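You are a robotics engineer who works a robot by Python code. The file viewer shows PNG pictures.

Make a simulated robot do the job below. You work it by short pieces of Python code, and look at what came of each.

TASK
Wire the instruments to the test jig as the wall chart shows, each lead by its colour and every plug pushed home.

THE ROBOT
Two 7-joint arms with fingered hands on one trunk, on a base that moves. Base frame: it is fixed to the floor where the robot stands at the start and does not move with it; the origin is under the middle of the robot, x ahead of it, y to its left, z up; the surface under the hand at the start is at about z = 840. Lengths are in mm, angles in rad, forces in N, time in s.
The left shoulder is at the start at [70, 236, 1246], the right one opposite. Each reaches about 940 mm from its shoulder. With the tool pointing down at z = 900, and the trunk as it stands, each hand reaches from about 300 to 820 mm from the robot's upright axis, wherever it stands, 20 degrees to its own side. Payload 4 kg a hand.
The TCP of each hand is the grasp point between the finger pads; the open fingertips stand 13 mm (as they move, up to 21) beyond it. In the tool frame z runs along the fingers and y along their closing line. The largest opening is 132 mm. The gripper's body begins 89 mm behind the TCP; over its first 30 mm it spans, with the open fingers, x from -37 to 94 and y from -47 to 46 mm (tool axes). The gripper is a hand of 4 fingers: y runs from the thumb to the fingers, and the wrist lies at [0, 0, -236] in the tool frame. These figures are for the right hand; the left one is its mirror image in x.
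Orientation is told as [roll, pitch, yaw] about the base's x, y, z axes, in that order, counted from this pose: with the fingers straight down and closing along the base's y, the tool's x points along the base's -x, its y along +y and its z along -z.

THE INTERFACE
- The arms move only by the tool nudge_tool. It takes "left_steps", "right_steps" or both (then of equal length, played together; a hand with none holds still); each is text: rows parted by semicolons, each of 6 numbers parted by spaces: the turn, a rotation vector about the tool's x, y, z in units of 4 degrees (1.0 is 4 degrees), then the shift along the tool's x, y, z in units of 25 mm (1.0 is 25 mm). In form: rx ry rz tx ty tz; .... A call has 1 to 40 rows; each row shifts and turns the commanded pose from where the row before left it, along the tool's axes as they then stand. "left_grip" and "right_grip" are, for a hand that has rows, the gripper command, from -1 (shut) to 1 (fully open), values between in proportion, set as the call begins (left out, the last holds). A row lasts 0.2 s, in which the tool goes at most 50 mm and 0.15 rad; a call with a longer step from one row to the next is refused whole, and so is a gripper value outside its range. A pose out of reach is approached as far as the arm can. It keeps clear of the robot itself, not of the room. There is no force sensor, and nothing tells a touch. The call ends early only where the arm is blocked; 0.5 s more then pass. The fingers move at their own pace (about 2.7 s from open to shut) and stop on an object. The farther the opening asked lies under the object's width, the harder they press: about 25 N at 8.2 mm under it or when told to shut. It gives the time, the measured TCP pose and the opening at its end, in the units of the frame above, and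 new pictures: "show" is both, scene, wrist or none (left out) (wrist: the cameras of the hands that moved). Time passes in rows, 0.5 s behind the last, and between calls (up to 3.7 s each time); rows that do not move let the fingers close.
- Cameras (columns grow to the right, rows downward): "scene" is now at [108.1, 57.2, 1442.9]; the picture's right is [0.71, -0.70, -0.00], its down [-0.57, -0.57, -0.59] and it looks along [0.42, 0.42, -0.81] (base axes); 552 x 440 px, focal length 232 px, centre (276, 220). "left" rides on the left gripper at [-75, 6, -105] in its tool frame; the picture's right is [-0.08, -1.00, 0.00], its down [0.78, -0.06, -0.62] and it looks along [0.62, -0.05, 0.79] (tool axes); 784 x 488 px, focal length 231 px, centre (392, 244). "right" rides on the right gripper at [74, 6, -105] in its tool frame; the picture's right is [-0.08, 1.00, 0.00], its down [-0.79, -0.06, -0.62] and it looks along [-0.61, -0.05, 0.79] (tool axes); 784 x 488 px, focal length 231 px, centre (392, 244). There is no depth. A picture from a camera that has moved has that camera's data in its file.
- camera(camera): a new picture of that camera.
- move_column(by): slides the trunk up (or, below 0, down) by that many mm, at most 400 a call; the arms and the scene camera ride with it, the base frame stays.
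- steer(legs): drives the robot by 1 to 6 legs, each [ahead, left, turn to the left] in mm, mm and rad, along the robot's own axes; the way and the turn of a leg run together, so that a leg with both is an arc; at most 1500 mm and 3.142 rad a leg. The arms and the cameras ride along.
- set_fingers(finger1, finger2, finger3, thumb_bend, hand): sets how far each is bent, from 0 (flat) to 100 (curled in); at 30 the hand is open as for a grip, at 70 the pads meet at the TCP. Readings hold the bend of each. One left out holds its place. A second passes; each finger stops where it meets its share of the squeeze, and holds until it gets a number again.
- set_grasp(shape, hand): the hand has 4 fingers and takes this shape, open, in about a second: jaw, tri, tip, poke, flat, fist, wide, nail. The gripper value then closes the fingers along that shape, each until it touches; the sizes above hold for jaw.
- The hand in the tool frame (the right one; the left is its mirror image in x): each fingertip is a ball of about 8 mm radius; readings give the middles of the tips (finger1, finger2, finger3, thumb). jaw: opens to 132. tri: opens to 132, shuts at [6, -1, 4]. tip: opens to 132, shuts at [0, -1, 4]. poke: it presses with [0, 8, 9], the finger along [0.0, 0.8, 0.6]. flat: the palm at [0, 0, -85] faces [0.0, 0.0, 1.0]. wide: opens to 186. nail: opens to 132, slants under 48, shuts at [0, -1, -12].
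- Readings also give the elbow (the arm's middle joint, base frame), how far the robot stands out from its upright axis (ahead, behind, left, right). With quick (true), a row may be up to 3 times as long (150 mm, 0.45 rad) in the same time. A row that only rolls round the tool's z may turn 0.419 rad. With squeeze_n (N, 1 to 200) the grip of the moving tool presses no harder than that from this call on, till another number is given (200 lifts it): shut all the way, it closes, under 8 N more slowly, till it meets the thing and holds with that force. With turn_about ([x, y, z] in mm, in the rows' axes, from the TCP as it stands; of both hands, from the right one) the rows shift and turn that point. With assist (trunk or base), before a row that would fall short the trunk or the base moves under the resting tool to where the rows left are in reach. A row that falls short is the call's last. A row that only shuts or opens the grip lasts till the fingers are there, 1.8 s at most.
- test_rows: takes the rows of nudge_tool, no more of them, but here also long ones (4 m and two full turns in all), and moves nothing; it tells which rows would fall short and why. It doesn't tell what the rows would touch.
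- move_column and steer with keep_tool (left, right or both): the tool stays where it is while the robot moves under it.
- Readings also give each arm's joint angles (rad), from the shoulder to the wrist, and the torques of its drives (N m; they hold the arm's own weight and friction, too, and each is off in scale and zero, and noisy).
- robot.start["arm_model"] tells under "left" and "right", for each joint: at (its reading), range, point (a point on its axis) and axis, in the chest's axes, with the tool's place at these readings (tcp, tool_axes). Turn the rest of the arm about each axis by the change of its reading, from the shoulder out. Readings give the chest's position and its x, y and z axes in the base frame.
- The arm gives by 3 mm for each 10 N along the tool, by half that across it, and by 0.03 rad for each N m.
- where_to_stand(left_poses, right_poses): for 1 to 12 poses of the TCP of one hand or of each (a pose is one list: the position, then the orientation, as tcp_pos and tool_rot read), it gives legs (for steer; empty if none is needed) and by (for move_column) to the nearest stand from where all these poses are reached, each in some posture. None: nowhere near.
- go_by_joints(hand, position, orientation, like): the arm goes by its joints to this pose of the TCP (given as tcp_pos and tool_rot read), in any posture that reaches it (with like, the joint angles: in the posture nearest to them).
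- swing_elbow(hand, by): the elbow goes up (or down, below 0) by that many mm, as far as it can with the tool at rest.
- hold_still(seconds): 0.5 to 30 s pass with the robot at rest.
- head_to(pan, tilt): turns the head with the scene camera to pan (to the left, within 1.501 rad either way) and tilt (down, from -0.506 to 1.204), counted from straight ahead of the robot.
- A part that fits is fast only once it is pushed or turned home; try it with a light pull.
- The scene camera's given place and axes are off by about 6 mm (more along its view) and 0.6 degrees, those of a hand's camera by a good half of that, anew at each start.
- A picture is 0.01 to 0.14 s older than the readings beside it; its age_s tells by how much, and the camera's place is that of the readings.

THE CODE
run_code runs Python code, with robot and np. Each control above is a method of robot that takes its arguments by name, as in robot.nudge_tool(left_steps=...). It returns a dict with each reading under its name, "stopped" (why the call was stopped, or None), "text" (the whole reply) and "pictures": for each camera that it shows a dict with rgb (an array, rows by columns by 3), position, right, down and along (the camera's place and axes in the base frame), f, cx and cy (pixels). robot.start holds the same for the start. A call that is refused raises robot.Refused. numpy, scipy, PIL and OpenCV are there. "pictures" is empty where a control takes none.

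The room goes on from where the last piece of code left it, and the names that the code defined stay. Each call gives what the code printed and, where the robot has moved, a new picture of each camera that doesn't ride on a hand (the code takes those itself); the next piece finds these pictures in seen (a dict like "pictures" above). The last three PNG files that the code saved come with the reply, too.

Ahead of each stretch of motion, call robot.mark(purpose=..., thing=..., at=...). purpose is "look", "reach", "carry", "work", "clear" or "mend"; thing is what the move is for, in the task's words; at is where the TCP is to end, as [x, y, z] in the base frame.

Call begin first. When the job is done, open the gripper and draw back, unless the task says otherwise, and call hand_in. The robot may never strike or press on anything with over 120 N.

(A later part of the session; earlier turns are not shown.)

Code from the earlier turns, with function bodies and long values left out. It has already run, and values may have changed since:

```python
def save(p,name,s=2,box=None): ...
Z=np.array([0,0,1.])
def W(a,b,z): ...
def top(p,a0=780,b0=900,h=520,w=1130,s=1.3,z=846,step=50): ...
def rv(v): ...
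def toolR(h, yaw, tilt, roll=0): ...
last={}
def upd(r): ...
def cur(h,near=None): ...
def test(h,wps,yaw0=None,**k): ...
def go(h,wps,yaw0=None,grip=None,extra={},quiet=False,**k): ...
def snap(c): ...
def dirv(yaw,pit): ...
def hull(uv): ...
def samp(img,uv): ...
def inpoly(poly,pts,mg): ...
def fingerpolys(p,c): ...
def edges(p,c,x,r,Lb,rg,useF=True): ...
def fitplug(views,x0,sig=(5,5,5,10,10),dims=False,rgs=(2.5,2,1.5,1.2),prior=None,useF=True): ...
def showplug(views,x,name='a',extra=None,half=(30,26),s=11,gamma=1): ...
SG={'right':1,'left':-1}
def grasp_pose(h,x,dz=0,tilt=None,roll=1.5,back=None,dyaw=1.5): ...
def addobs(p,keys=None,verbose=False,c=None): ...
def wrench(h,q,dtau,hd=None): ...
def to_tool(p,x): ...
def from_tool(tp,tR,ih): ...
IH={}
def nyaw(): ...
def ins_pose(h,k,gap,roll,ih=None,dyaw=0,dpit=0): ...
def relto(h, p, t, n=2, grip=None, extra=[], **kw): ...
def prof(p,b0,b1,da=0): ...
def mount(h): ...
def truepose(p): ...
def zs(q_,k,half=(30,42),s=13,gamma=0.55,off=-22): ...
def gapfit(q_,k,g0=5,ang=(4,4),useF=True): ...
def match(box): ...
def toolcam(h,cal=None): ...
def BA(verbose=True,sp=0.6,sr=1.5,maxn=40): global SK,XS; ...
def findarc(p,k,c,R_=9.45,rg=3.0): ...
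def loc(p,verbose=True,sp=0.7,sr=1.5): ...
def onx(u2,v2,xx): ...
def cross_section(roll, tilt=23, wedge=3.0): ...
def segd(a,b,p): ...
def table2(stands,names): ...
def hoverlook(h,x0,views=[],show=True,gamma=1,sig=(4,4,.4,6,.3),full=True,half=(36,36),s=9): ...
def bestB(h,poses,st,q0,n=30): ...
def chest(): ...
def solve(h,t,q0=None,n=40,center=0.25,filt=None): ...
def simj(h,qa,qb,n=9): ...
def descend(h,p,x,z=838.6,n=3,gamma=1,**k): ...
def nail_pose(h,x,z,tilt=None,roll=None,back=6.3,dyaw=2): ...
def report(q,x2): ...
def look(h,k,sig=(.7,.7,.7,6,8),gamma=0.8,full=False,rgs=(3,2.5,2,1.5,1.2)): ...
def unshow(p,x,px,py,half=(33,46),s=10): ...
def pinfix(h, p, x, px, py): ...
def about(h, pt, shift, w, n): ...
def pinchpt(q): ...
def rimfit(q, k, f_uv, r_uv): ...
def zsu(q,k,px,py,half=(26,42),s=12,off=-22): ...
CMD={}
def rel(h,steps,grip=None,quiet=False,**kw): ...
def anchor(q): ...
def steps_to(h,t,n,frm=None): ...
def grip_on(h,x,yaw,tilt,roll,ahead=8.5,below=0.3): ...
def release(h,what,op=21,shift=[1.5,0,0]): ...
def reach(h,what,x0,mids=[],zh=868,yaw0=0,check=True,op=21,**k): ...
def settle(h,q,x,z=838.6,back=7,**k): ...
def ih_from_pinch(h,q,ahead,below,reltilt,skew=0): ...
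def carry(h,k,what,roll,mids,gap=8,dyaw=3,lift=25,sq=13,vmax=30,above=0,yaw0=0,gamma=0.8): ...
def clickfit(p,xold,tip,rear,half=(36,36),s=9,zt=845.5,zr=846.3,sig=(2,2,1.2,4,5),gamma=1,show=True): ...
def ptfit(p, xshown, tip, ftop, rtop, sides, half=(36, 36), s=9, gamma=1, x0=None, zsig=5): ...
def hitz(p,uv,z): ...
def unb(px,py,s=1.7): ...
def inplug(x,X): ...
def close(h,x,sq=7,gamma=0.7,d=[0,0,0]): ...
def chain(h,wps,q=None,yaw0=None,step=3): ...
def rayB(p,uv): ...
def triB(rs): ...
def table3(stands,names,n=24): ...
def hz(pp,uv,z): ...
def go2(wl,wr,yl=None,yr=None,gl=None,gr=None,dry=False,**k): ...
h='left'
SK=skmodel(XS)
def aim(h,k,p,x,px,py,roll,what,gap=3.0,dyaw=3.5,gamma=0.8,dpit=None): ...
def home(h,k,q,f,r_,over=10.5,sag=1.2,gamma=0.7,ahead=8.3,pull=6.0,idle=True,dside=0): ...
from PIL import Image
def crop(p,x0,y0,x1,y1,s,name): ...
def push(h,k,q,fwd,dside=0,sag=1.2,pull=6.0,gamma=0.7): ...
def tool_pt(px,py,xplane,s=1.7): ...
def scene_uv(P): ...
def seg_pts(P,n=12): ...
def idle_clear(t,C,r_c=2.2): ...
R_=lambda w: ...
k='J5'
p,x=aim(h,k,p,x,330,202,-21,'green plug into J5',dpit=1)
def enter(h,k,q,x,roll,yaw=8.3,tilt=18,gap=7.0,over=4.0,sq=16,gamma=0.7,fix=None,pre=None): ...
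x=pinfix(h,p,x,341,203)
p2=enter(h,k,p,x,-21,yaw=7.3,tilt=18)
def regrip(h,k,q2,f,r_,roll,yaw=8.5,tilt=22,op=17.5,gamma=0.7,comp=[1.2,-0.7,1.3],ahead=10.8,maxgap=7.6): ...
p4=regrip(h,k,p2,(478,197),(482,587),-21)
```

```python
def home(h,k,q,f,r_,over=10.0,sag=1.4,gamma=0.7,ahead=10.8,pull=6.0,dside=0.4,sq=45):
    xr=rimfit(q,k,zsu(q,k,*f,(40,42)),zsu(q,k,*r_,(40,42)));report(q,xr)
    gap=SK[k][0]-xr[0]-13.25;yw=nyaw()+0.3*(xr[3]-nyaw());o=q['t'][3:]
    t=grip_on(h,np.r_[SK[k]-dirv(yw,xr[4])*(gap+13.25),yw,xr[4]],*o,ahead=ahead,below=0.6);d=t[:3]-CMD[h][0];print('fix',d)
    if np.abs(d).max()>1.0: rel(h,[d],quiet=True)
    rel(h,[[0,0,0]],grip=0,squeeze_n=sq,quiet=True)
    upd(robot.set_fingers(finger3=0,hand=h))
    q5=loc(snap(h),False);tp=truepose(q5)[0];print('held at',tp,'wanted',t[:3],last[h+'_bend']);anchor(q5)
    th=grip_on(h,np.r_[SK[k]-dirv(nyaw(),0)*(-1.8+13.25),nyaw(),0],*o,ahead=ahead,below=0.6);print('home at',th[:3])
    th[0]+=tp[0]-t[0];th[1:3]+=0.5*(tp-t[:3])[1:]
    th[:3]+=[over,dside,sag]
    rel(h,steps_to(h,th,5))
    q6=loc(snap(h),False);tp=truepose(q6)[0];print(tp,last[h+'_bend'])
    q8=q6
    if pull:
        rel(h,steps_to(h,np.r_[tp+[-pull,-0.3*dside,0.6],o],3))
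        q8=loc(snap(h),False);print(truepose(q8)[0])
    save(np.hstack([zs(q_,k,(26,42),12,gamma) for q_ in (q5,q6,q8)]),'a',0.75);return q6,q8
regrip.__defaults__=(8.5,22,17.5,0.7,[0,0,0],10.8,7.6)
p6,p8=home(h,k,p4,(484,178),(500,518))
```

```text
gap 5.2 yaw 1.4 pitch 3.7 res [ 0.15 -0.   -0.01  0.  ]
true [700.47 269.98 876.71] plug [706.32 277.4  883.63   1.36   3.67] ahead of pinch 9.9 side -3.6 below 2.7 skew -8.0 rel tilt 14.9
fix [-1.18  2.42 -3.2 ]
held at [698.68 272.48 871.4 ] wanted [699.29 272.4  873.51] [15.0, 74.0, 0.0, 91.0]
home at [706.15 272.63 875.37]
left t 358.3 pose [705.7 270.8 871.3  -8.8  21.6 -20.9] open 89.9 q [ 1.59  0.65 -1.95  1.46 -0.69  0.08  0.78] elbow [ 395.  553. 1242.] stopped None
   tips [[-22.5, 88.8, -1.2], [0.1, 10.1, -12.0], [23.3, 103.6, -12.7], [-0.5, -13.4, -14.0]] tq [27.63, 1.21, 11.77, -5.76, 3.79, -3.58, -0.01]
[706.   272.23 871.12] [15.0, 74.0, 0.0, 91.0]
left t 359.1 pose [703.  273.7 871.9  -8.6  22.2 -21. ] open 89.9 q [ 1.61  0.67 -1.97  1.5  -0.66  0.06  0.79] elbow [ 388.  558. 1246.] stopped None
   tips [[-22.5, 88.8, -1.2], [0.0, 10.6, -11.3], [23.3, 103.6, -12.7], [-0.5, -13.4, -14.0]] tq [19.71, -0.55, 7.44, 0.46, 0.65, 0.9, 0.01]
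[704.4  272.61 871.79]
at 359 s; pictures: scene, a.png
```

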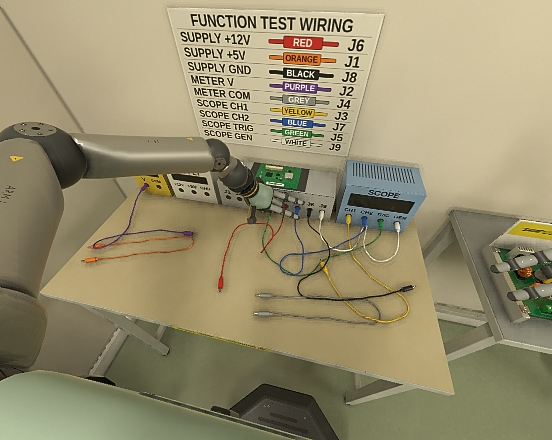

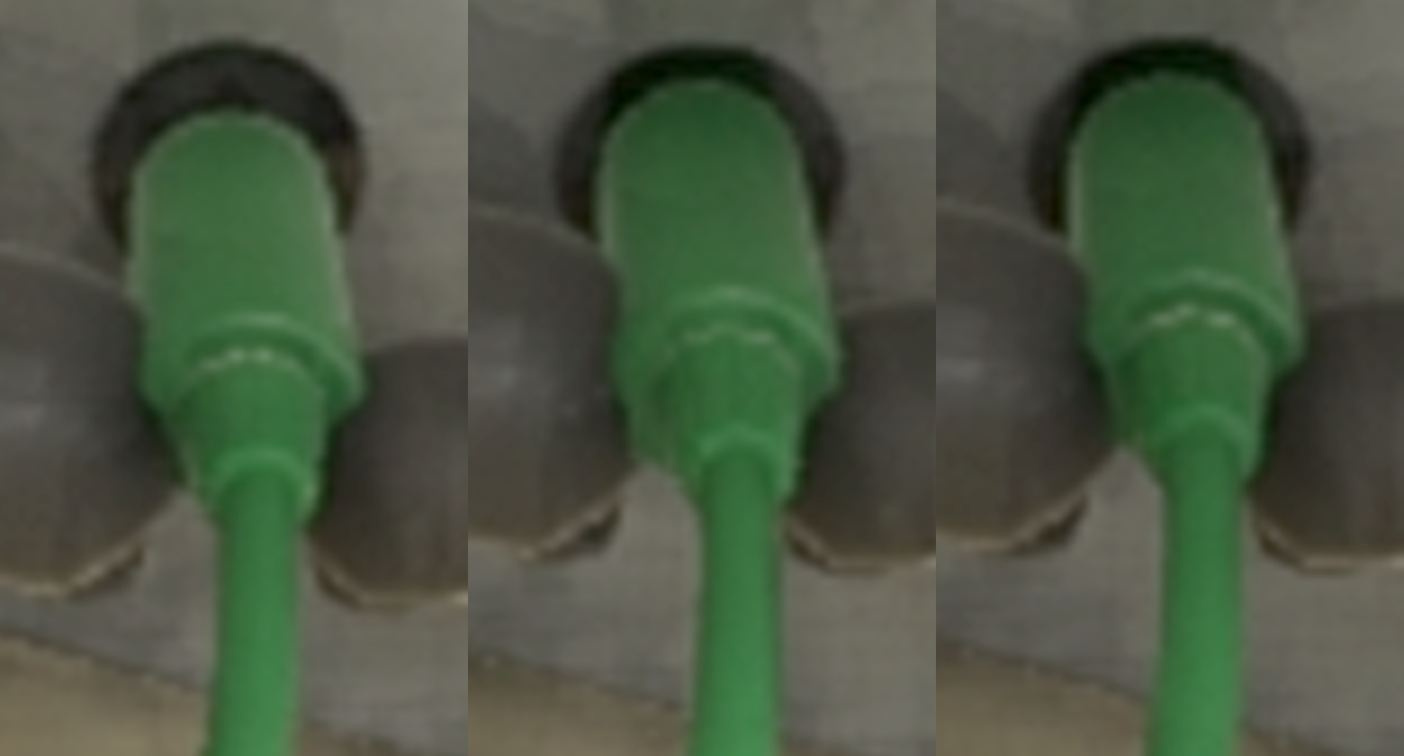

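```python
s_=snap('scene');save(top(s_),'a',1)
save(top(s_,a0=620,b0=300,h=300,w=480,s=3.0),'b',1)
pr=snap('right');im=Image.fromarray(pr['rgb'][70:260,430:784][::-1,::-1]).resize((354*4,190*4),Image.BICUBIC);im.save('c.png')
```

```text
at 359 s; pictures: a.png, b.png, c.png
```

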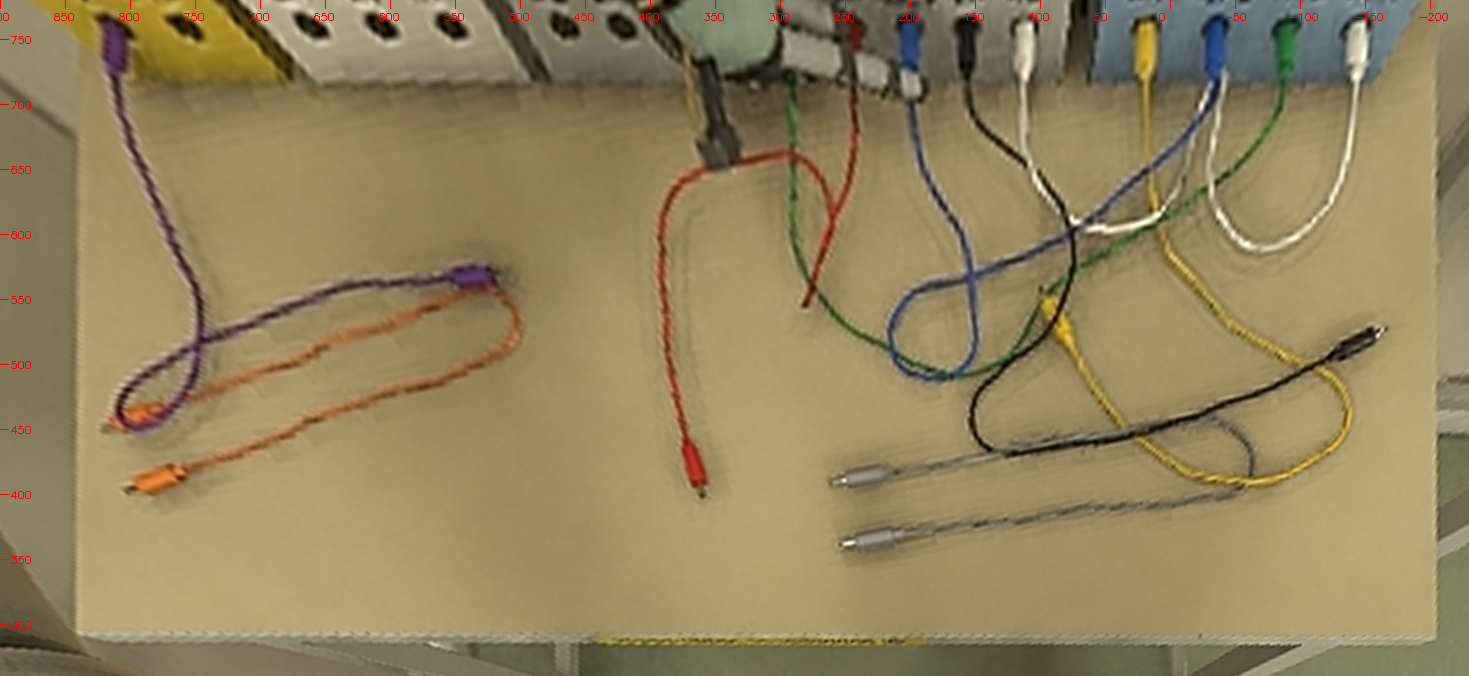

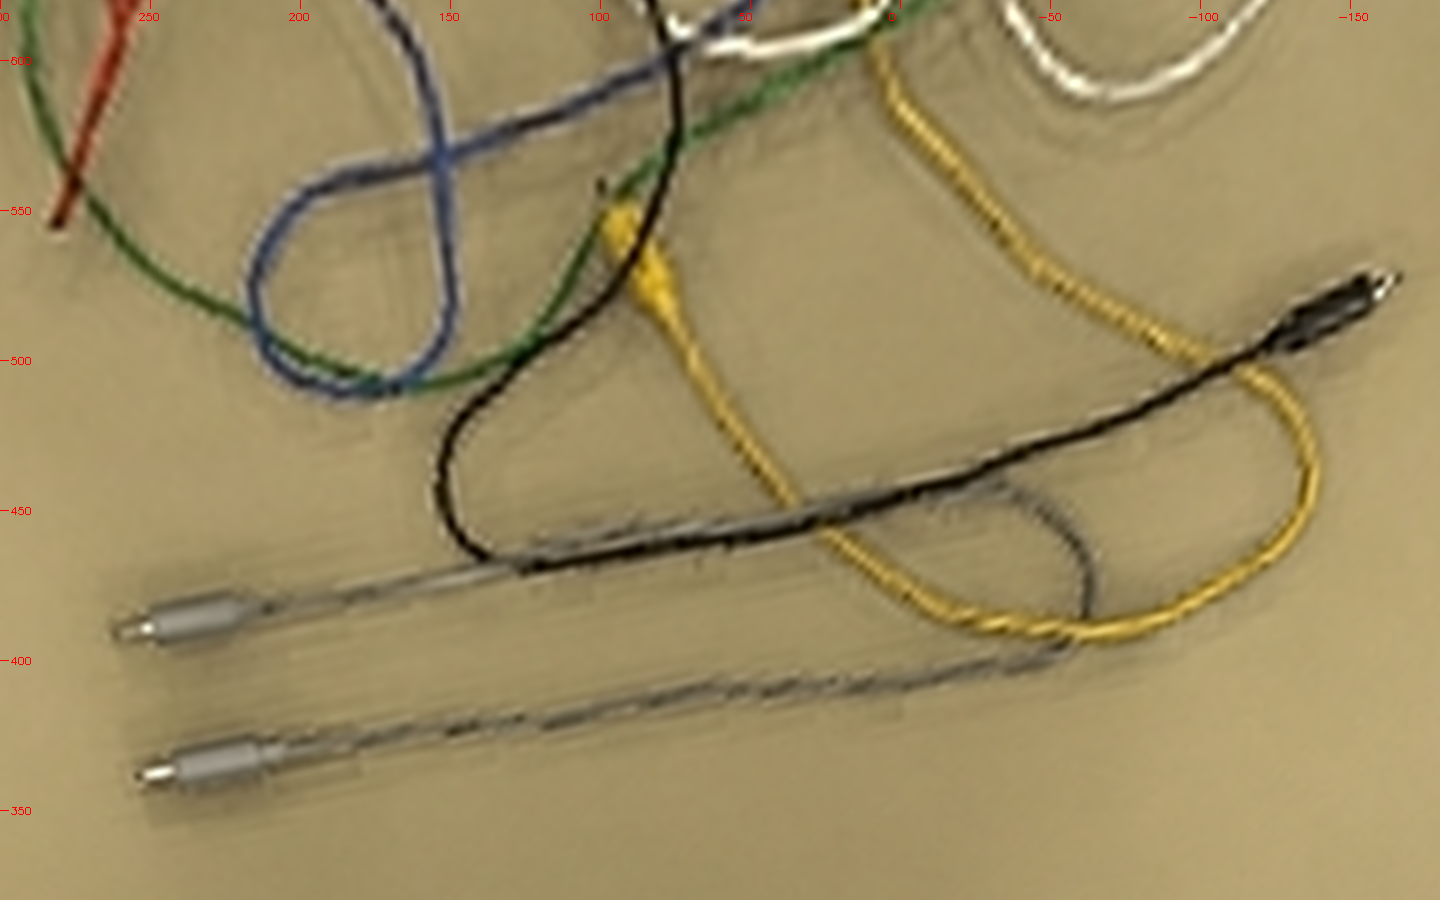

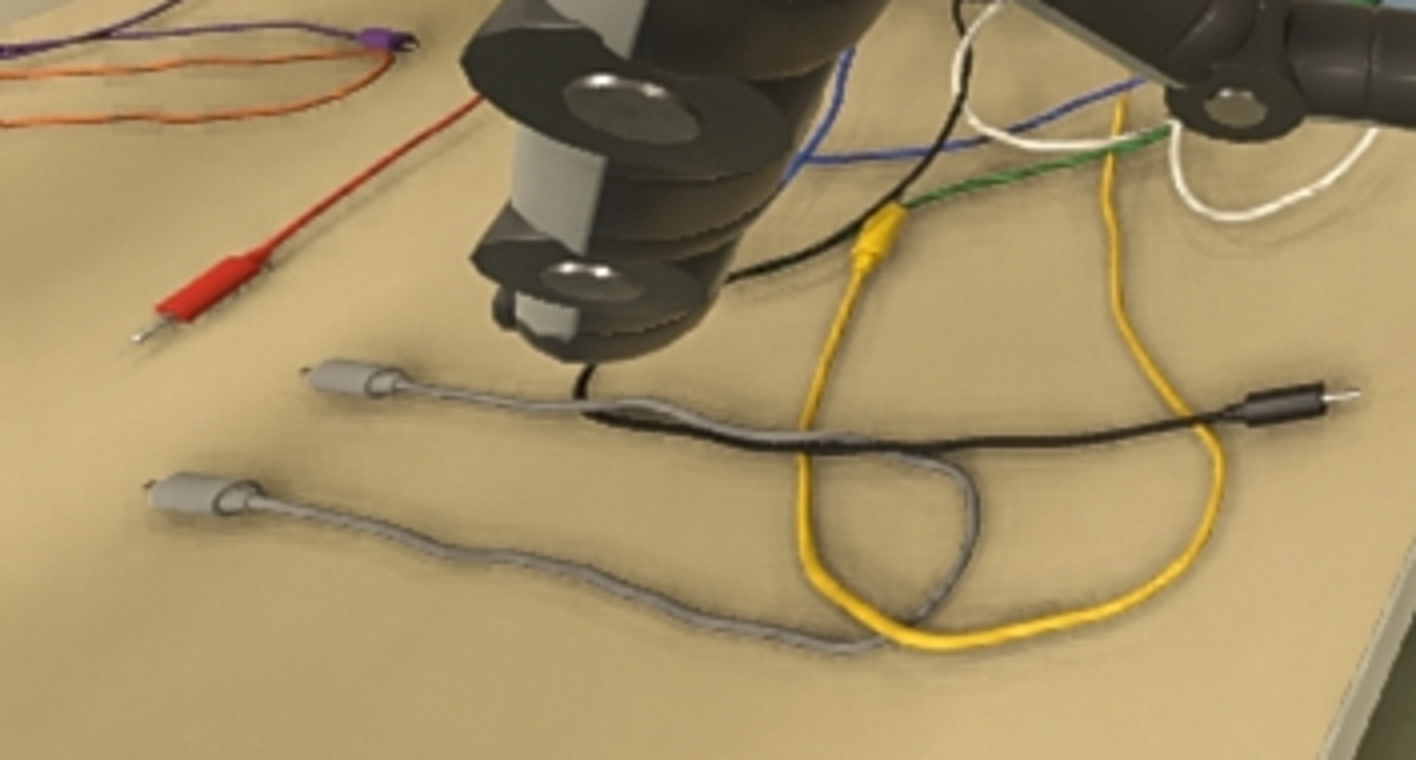

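```python
x0=np.array([367.5,228,846.3,100.5-360,1.0])
g=nail_pose(h,x0,876,dyaw=3);print(g)
c0=cur(h,0)
wp=[c0+[-24,0,42,0,-2,1],[610,280,955,-55,18,-10],[490,265,950,-150,16,-3],[400,240,920,-230,16,-3],g]
chain(h,wp,yaw0=0,step=3)
r=test(h,wp,yaw0=0,wmax=0.146)
g2=g.copy();g2[2]=838.5
up=[g2+[0,0,25,0,0,0],[385,215,950,-235,16,-3],[420,180,1040,-160,20,-3],[450,130,1170,-90,36,-3],[465,90,1350,-60,58,-3],[470,70,1540,-55,78,-3]]
print();chain(h,wp+[g2]+up,yaw0=0,step=4)
```

```text
[ 369.5   225.11  876.   -262.5    16.     -3.  ]
[691. 274. 893.  -9.  21. -20.] [ 1.61  0.71 -1.9   1.55 -0.76  0.05  0.79] 0.66 [ 388.  567. 1251.]
[651. 276. 931. -28.  19. -16.] [ 1.71  0.73 -1.89  1.61 -0.91  0.2   0.51] 0.56 [ 382.  574. 1279.]
[618. 279. 949. -50.  18. -11.] [ 1.81  0.71 -1.96  1.65 -0.97  0.32  0.18] 0.49 [ 381.  570. 1304.]
[589. 277. 954. -72.  18.  -9.] [ 1.87  0.68 -2.02  1.67 -1.01  0.42 -0.17] 0.46 [ 384.  561. 1321.]
[561. 274. 953. -94.  17.  -7.] [ 1.91  0.63 -2.08  1.68 -1.04  0.5  -0.52] 0.43 [ 390.  546. 1334.]
[ 532.  270.  952. -117.   17.   -5.] [ 1.95  0.57 -2.12  1.72 -1.07  0.54 -0.85] 0.4 [ 395.  530. 1346.]
[ 504.  266.  950. -139.   16.   -4.] [ 1.98  0.52 -2.15  1.78 -1.09  0.56 -1.17] 0.38 [ 400.  513. 1358.]
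[ 477.  261.  945. -162.   16.   -3.] [ 2.    0.45 -2.18  1.84 -1.1   0.55 -1.47] 0.37 [ 407.  490. 1369.]
[ 452.  254.  937. -184.   16.   -3.] [ 2.02  0.35 -2.19  1.91 -1.11  0.52 -1.74] 0.36 [ 414.  460. 1378.]
[ 426.  247.  929. -207.   16.   -3.] [ 2.03  0.26 -2.2   2.   -1.11  0.45 -1.98] 0.36 [ 418.  428. 1386.]
[ 401.  240.  918. -229.   16.   -3.] [ 2.04  0.17 -2.19  2.09 -1.1   0.36 -2.2 ] 0.37 [ 421.  396. 1390.]
[ 380.  230.  891. -252.   16.   -3.] [ 2.    0.06 -2.19  2.17 -1.1   0.2  -2.42] 0.35 [ 428.  358. 1376.]
[ 370.  225.  876. -262.   16.   -3.] [ 1.96  0.01 -2.2   2.2  -1.1   0.11 -2.52] 0.32 [ 431.  340. 1365.]
33 rows
every row is in reach
left fingertips at the last pose, as now bent (base frame): [[364.0, 350.0, 875.0], [284.0, 332.0, 887.0], [357.0, 393.0, 900.0], [264.0, 321.0, 888.0]]

[691. 274. 893.  -9.  21. -20.] [ 1.61  0.71 -1.9   1.55 -0.76  0.05  0.79] 0.66 [ 388.  567. 1251.]
[639. 277. 938. -35.  19. -14.] [ 1.75  0.73 -1.92  1.62 -0.94  0.25  0.39] 0.53 [ 382.  573. 1288.]
[597. 278. 954. -65.  18.  -9.] [ 1.86  0.69 -2.01  1.66 -1.    0.4  -0.07] 0.47 [ 382.  564. 1317.]
[559. 274. 953. -96.  17.  -7.] [ 1.91  0.63 -2.08  1.69 -1.04  0.51 -0.54] 0.43 [ 390.  545. 1334.]
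[ 520.  269.  951. -126.   17.   -5.] [ 1.96  0.55 -2.14  1.75 -1.07  0.55 -0.99] 0.39 [ 397.  523. 1351.]
[ 483.  263.  947. -156.   16.   -3.] [ 2.    0.46 -2.17  1.83 -1.1   0.55 -1.4 ] 0.37 [ 405.  496. 1366.]
[ 449.  254.  936. -187.   16.   -3.] [ 2.02  0.34 -2.2   1.92 -1.11  0.51 -1.77] 0.36 [ 414.  456. 1379.]
[ 414.  244.  925. -217.   16.   -3.] [ 2.04  0.22 -2.2   2.04 -1.1   0.41 -2.09] 0.36 [ 419.  413. 1389.]
[ 383.  232.  896. -248.   16.   -3.] [ 2.01  0.08 -2.19  2.16 -1.1   0.23 -2.38] 0.36 [ 427.  365. 1379.]
[ 374.  222.  888. -255.   16.   -3.] [ 1.98  0.03 -2.18  2.17 -1.11  0.18 -2.43] 0.34 [ 429.  348. 1372.]
[ 390.  210.  962. -224.   17.   -3.] [ 2.15  0.12 -2.13  2.09 -1.07  0.51 -2.07] 0.39 [ 404.  378. 1425.]
[ 404.  196.  999. -194.   18.   -3.] [ 2.18  0.2  -2.12  1.99 -1.05  0.7  -1.67] 0.41 [ 397.  407. 1433.]
[ 418.  181. 1037. -164.   20.   -3.] [ 2.19  0.33 -2.07  1.95 -1.02  0.79 -1.22] 0.45 [ 388.  450. 1432.]
[ 431.  162. 1088. -134.   26.   -3.] [ 2.18  0.5  -1.96  1.95 -0.96  0.82 -0.7 ] 0.51 [ 373.  506. 1421.]
[ 444.  140. 1143. -105.   33.   -3.] [ 2.15  0.7  -1.79  2.06 -0.88  0.69 -0.12] 0.45 [ 348.  564. 1400.]
[ 456.  114. 1243.  -78.   45.   -3.] [ 2.18  0.83 -1.56  2.18 -0.82  0.47  0.47] 0.33 [ 317.  600. 1396.]
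[ 466.   85. 1398.  -59.   63.   -3.] [ 2.31  0.8  -1.34  2.17 -0.87  0.21  0.9 ] 0.34 [ 296.  592. 1433.]
[ 470.   70. 1540.  -55.   78.   -3.] [ 2.39  0.71 -1.22  1.99 -0.89  0.11  0.95] 0.53 [ 290.  569. 1463.]
at 359 s; pictures: scene
```

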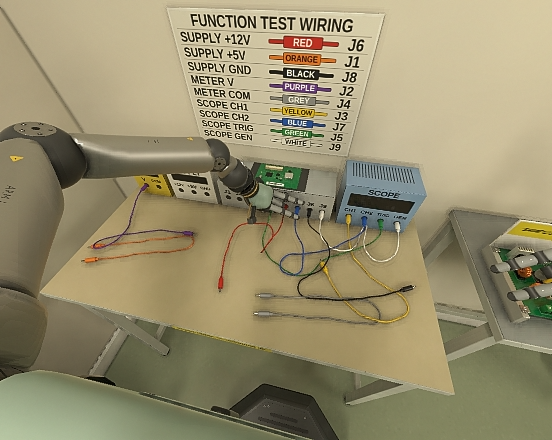

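```python
release(h,'green plug',op=19,shift=[3.5,0,0])
c0=cur(h,0);wp[0]=c0+[-24,0,42,0,-2,1]
robot.mark(purpose='reach',thing='grey plug',at=W(*g2[:3]).tolist())
go(h,wp,yaw0=0,wmax=0.146)
p,x=hoverlook(h,x0,sig=(6,6,.4,8,.3))
```

```text
left t 367.3 pose [368.7 225.4 876.7  97.2  16.1  -2.9] open 19.3 q [ 2.05 -0.05 -2.26  2.21 -0.99  0.15 -2.49] elbow [ 416.  324. 1388.] stopped None
   tips [[-23.4, 101.8, -11.7], [-0.4, 17.7, -11.1], [23.3, 101.7, -12.6], [0.0, -19.7, -13.2]] tq [13.65, 1.82, 4.11, -0.63, -0.44, 0.08, -0.05]
loc [-0.85  0.95 -0.53 -1.05  0.85  2.19] {'P5': [-0.1, -0.1], 'GND': [0.1, 0.0], 'J1': [0.0, 0.1]}
plug [ 369.63  226.79  846.17 -259.11    0.98] [0.11 0.45 0.39 0.59 0.3 ] vs guess [ 2.13 -1.21 -0.13  0.39 -0.02]
at 367 s; pictures: scene, a.png, b.png
```

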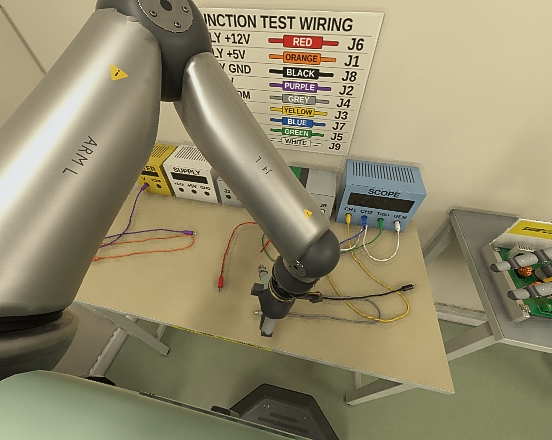

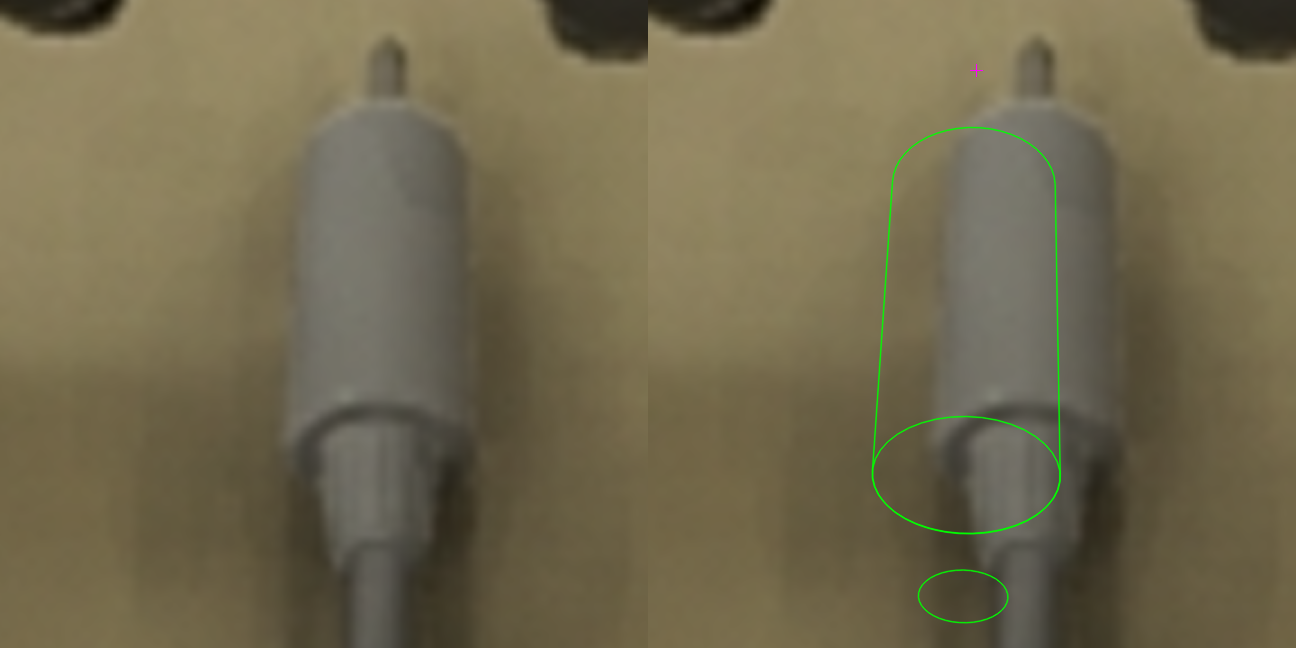

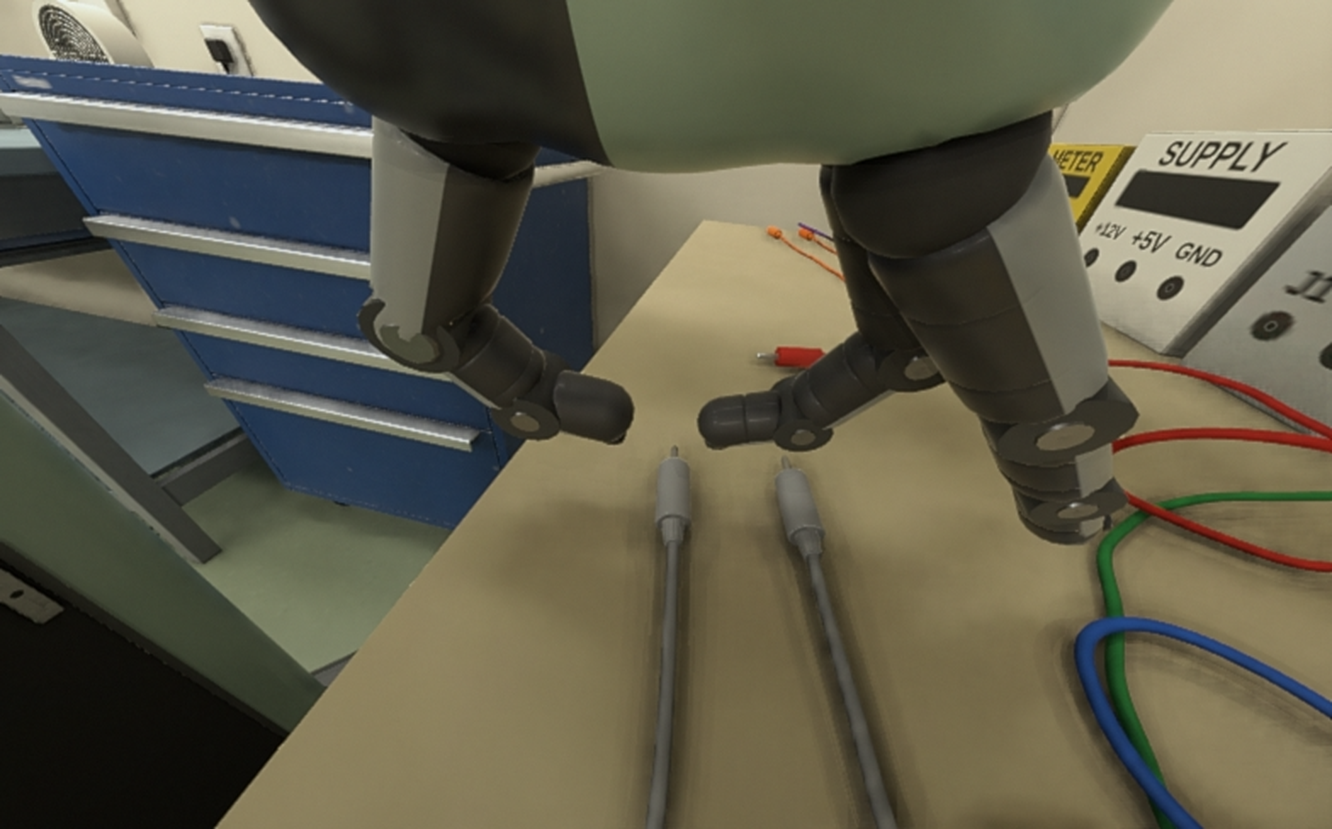

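```python
xs_=x.copy()
xa=ptfit(p,xs_,(388,54),(385,100),(378,393),[(301,190),(287,420),(467,190),(473,420)],zsig=5,x0=np.r_[xs_[:2],846.3,xs_[3:]])
x=ptfit(p,xs_,(388,54),(385,100),(378,393),[(301,190),(287,420),(467,190),(473,420)],zsig=0.4,x0=np.r_[xs_[:2],846.3,xs_[3:]])
print(truepose(p)[0],p['dp'])
```

```text
plug [ 373.69  227.1   849.25 -260.23    0.46] sd [0.19 1.68 1.71 0.43 0.88] res [ 0.21  0.93 -1.51  0.51 -0.06 -0.38 -0.38 -0.25  0.59 -0.05]
plug [ 373.42  229.85  846.45 -260.15    1.61] sd [0.12 0.43 0.39 0.44 0.58] res [ 0.2   1.2  -2.    0.7   0.57  0.35  0.26  0.5   0.36  0.06]
[368.79 225.85 877.16] [-0.85  0.95 -0.53 -1.05  0.85  2.19]
at 367 s; pictures: a.png
```

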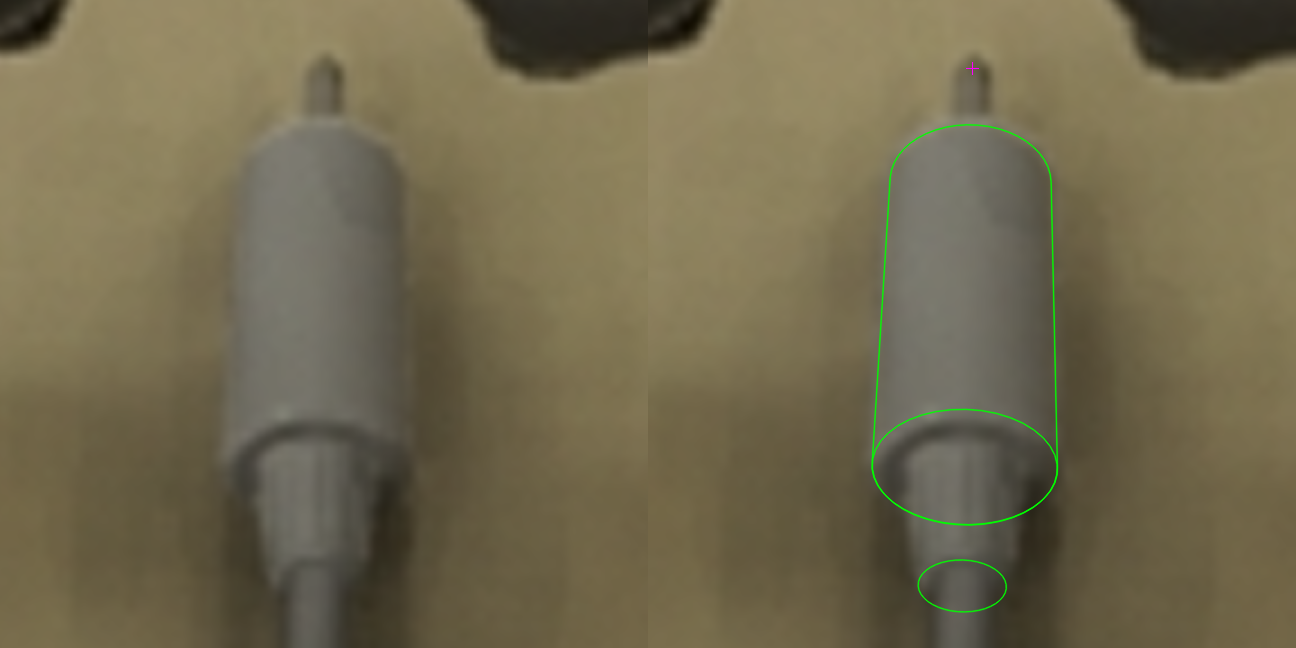

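```python
q_,x2=descend(h,p,x,z=838.7,back=7.3,dyaw=4.5)
save(q_['rgb'][::-1,::-1],'b',1.7)
```

```text
delta [  6.86   0.08 -38.46] [-0.03 -0.04 -2.03]
left t 368.4 pose [374.9 224.6 838.   95.4  16.2  -3.2] open 19.4 q [ 1.96 -0.1  -2.33  2.14 -0.97  0.07 -2.54] elbow [ 423.  312. 1358.] stopped None
   tips [[-23.4, 101.8, -11.7], [-0.4, 17.7, -11.1], [23.3, 101.7, -12.6], [-0.1, -19.2, -12.3]] tq [14.22, 2.21, 3.69, -0.39, -0.39, -0.28, -0.06]
true [374.97 225.84 839.12] plug [ 373.22  228.91  846.86 -260.07    1.63] ahead of pinch 6.7 side -0.5 below 3.4 skew -4.2
at 368 s; pictures: scene, a.png, b.png
```

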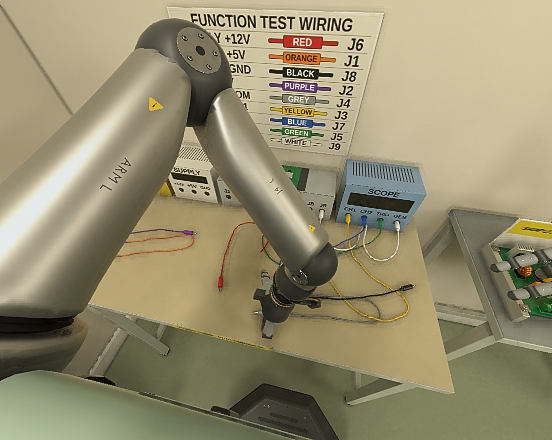

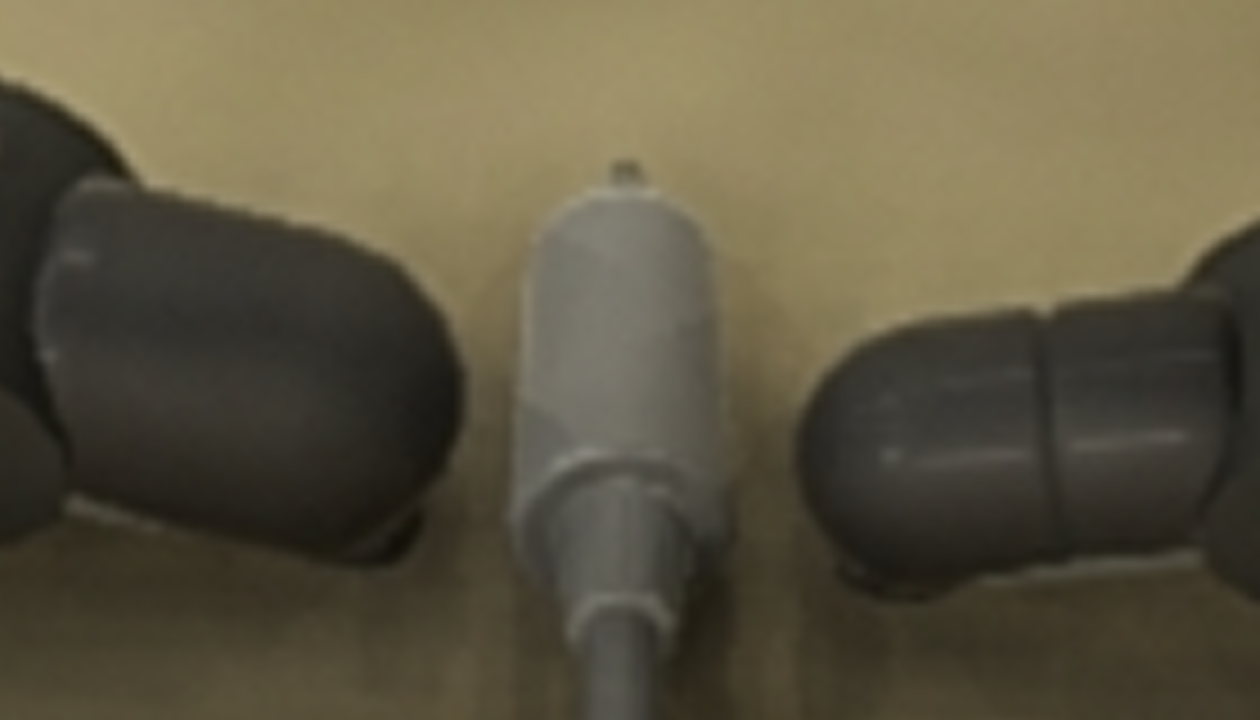

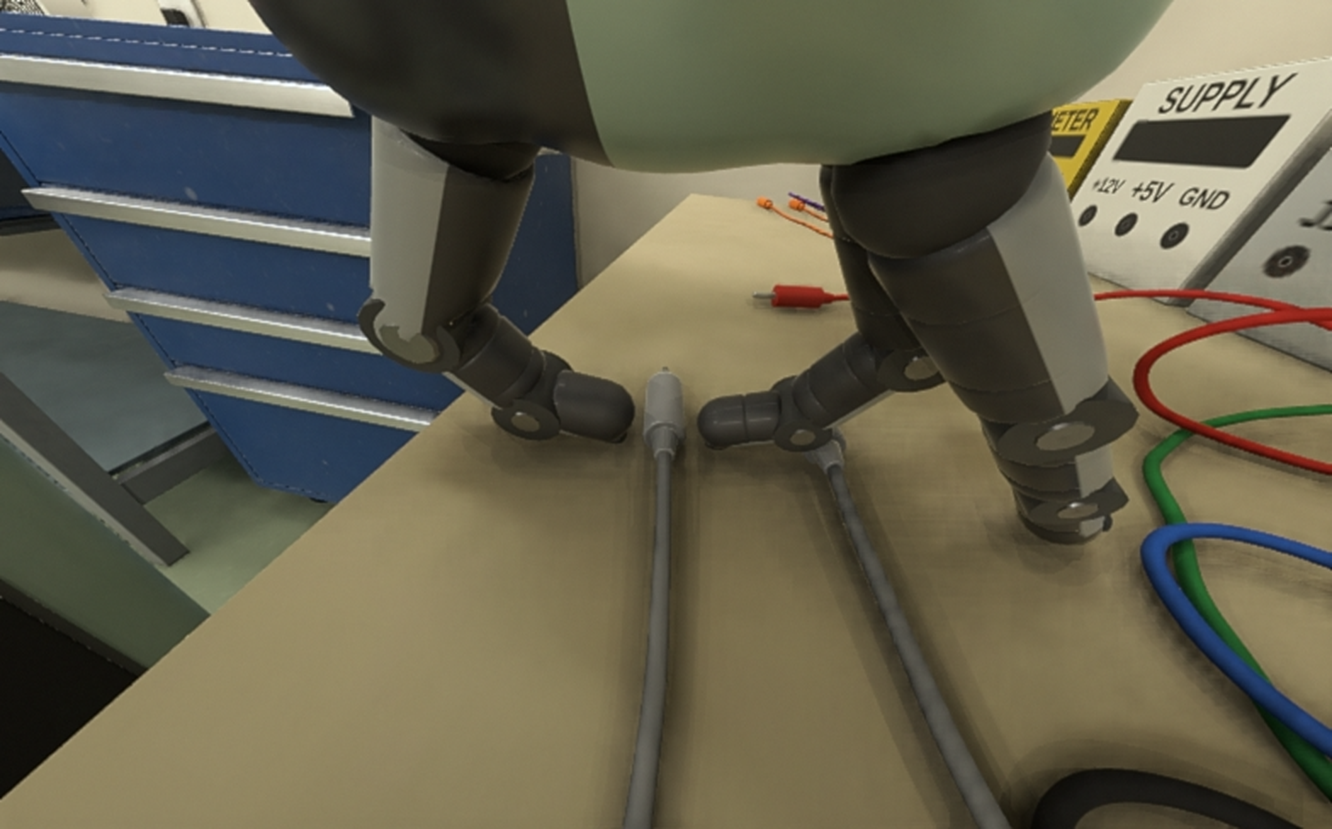

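```python
q_,x=close(h,x2)
```

```text
left t 369.5 pose [376.7 224.7 839.2  95.4  16.2  -3.2] open 9.3 q [ 1.96 -0.09 -2.33  2.14 -0.97  0.07 -2.54] elbow [ 423.  312. 1358.] stopped None
   tips [[-22.8, 100.0, -9.9], [-0.5, 9.8, -11.6], [23.3, 99.1, -9.0], [0.7, -16.5, -12.8]] tq [14.27, 1.55, 4.16, 0.05, -0.36, 0.05, 0.02]
true [375.38 225.69 838.59] plug [ 372.32  228.74  846.7  -261.89    1.42] ahead of pinch 6.5 side 0.6 below 3.7 skew -2.5 rel tilt 14.6
at 370 s; pictures: scene, a.png
```

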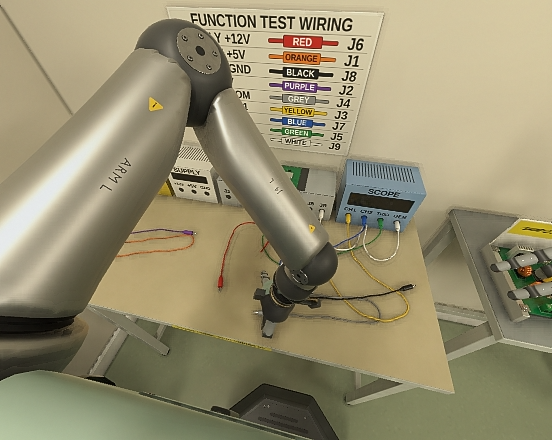

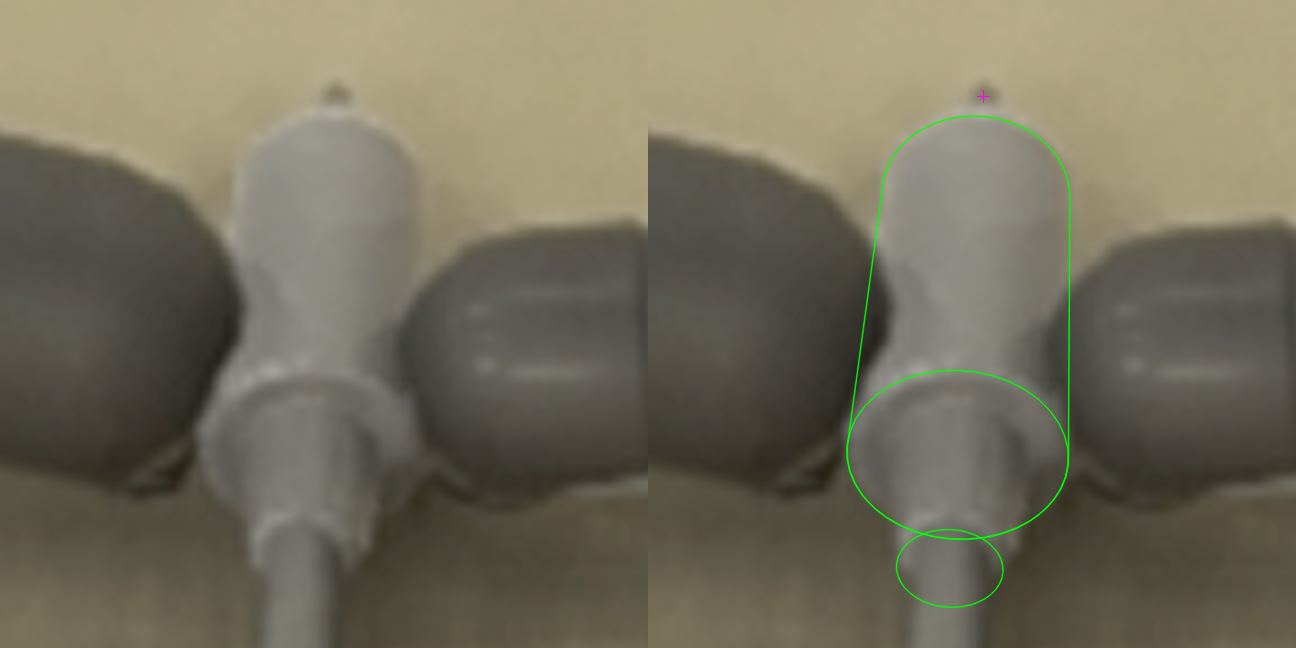

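```python
c0=cur(h,-262)
up=[c0+[0,0,25,0,0,0],[385,215,950,-235,16,-3],[415,185,1040,-160,20,-3],[440,145,1170,-90,36,-3],[455,110,1350,-60,58,-3],[460,90,1545,-52,78,-3]]
r=test(h,up,yaw0=-262,vmax=32,wmax=0.146)
if r['text'].startswith('every row'):
    robot.mark(purpose='carry',thing='grey lead',at=W(*up[-1][:3]).tolist())
    go(h,up,yaw0=-262,grip=0,extra=dict(squeeze_n=13),vmax=32,wmax=0.146)
    s_=snap('scene');crop(s_,215,150,455,350,5.5,'a')
    pr=snap('right');im=Image.fromarray(pr['rgb'][40:330,400:784][::-1,::-1]).resize((384*3,290*3),Image.BICUBIC);im.save('b.png')
    pp=loc(snap('left'));save(pp['rgb'][::-1,::-1],'c',1.2)
```

```text
35 rows
every row is in reach
left fingertips at the last pose, as now bent (base frame): [[339.0, 161.0, 1528.0], [390.0, 236.0, 1546.0], [349.0, 158.0, 1573.0], [404.0, 258.0, 1545.0]]
left t 377.6 pose [ 462.5   90.8 1545.   -51.9   77.9   -3.2] open 4.6 q [ 2.42  0.74 -1.19  2.   -0.96  0.11  0.99] elbow [ 274.  581. 1465.] stopped None
   tips [[-22.7, 77.9, 3.1], [0.4, 9.2, -10.4], [22.6, 77.2, 3.5], [-1.0, -14.7, -12.6]] tq [9.37, -1.68, 4.78, -5.59, 0.99, -1.16, 0.02]
loc [0. 0. 0. 0. 0. 0.] {}
at 378 s; pictures: scene, a.png, b.png, c.png
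```

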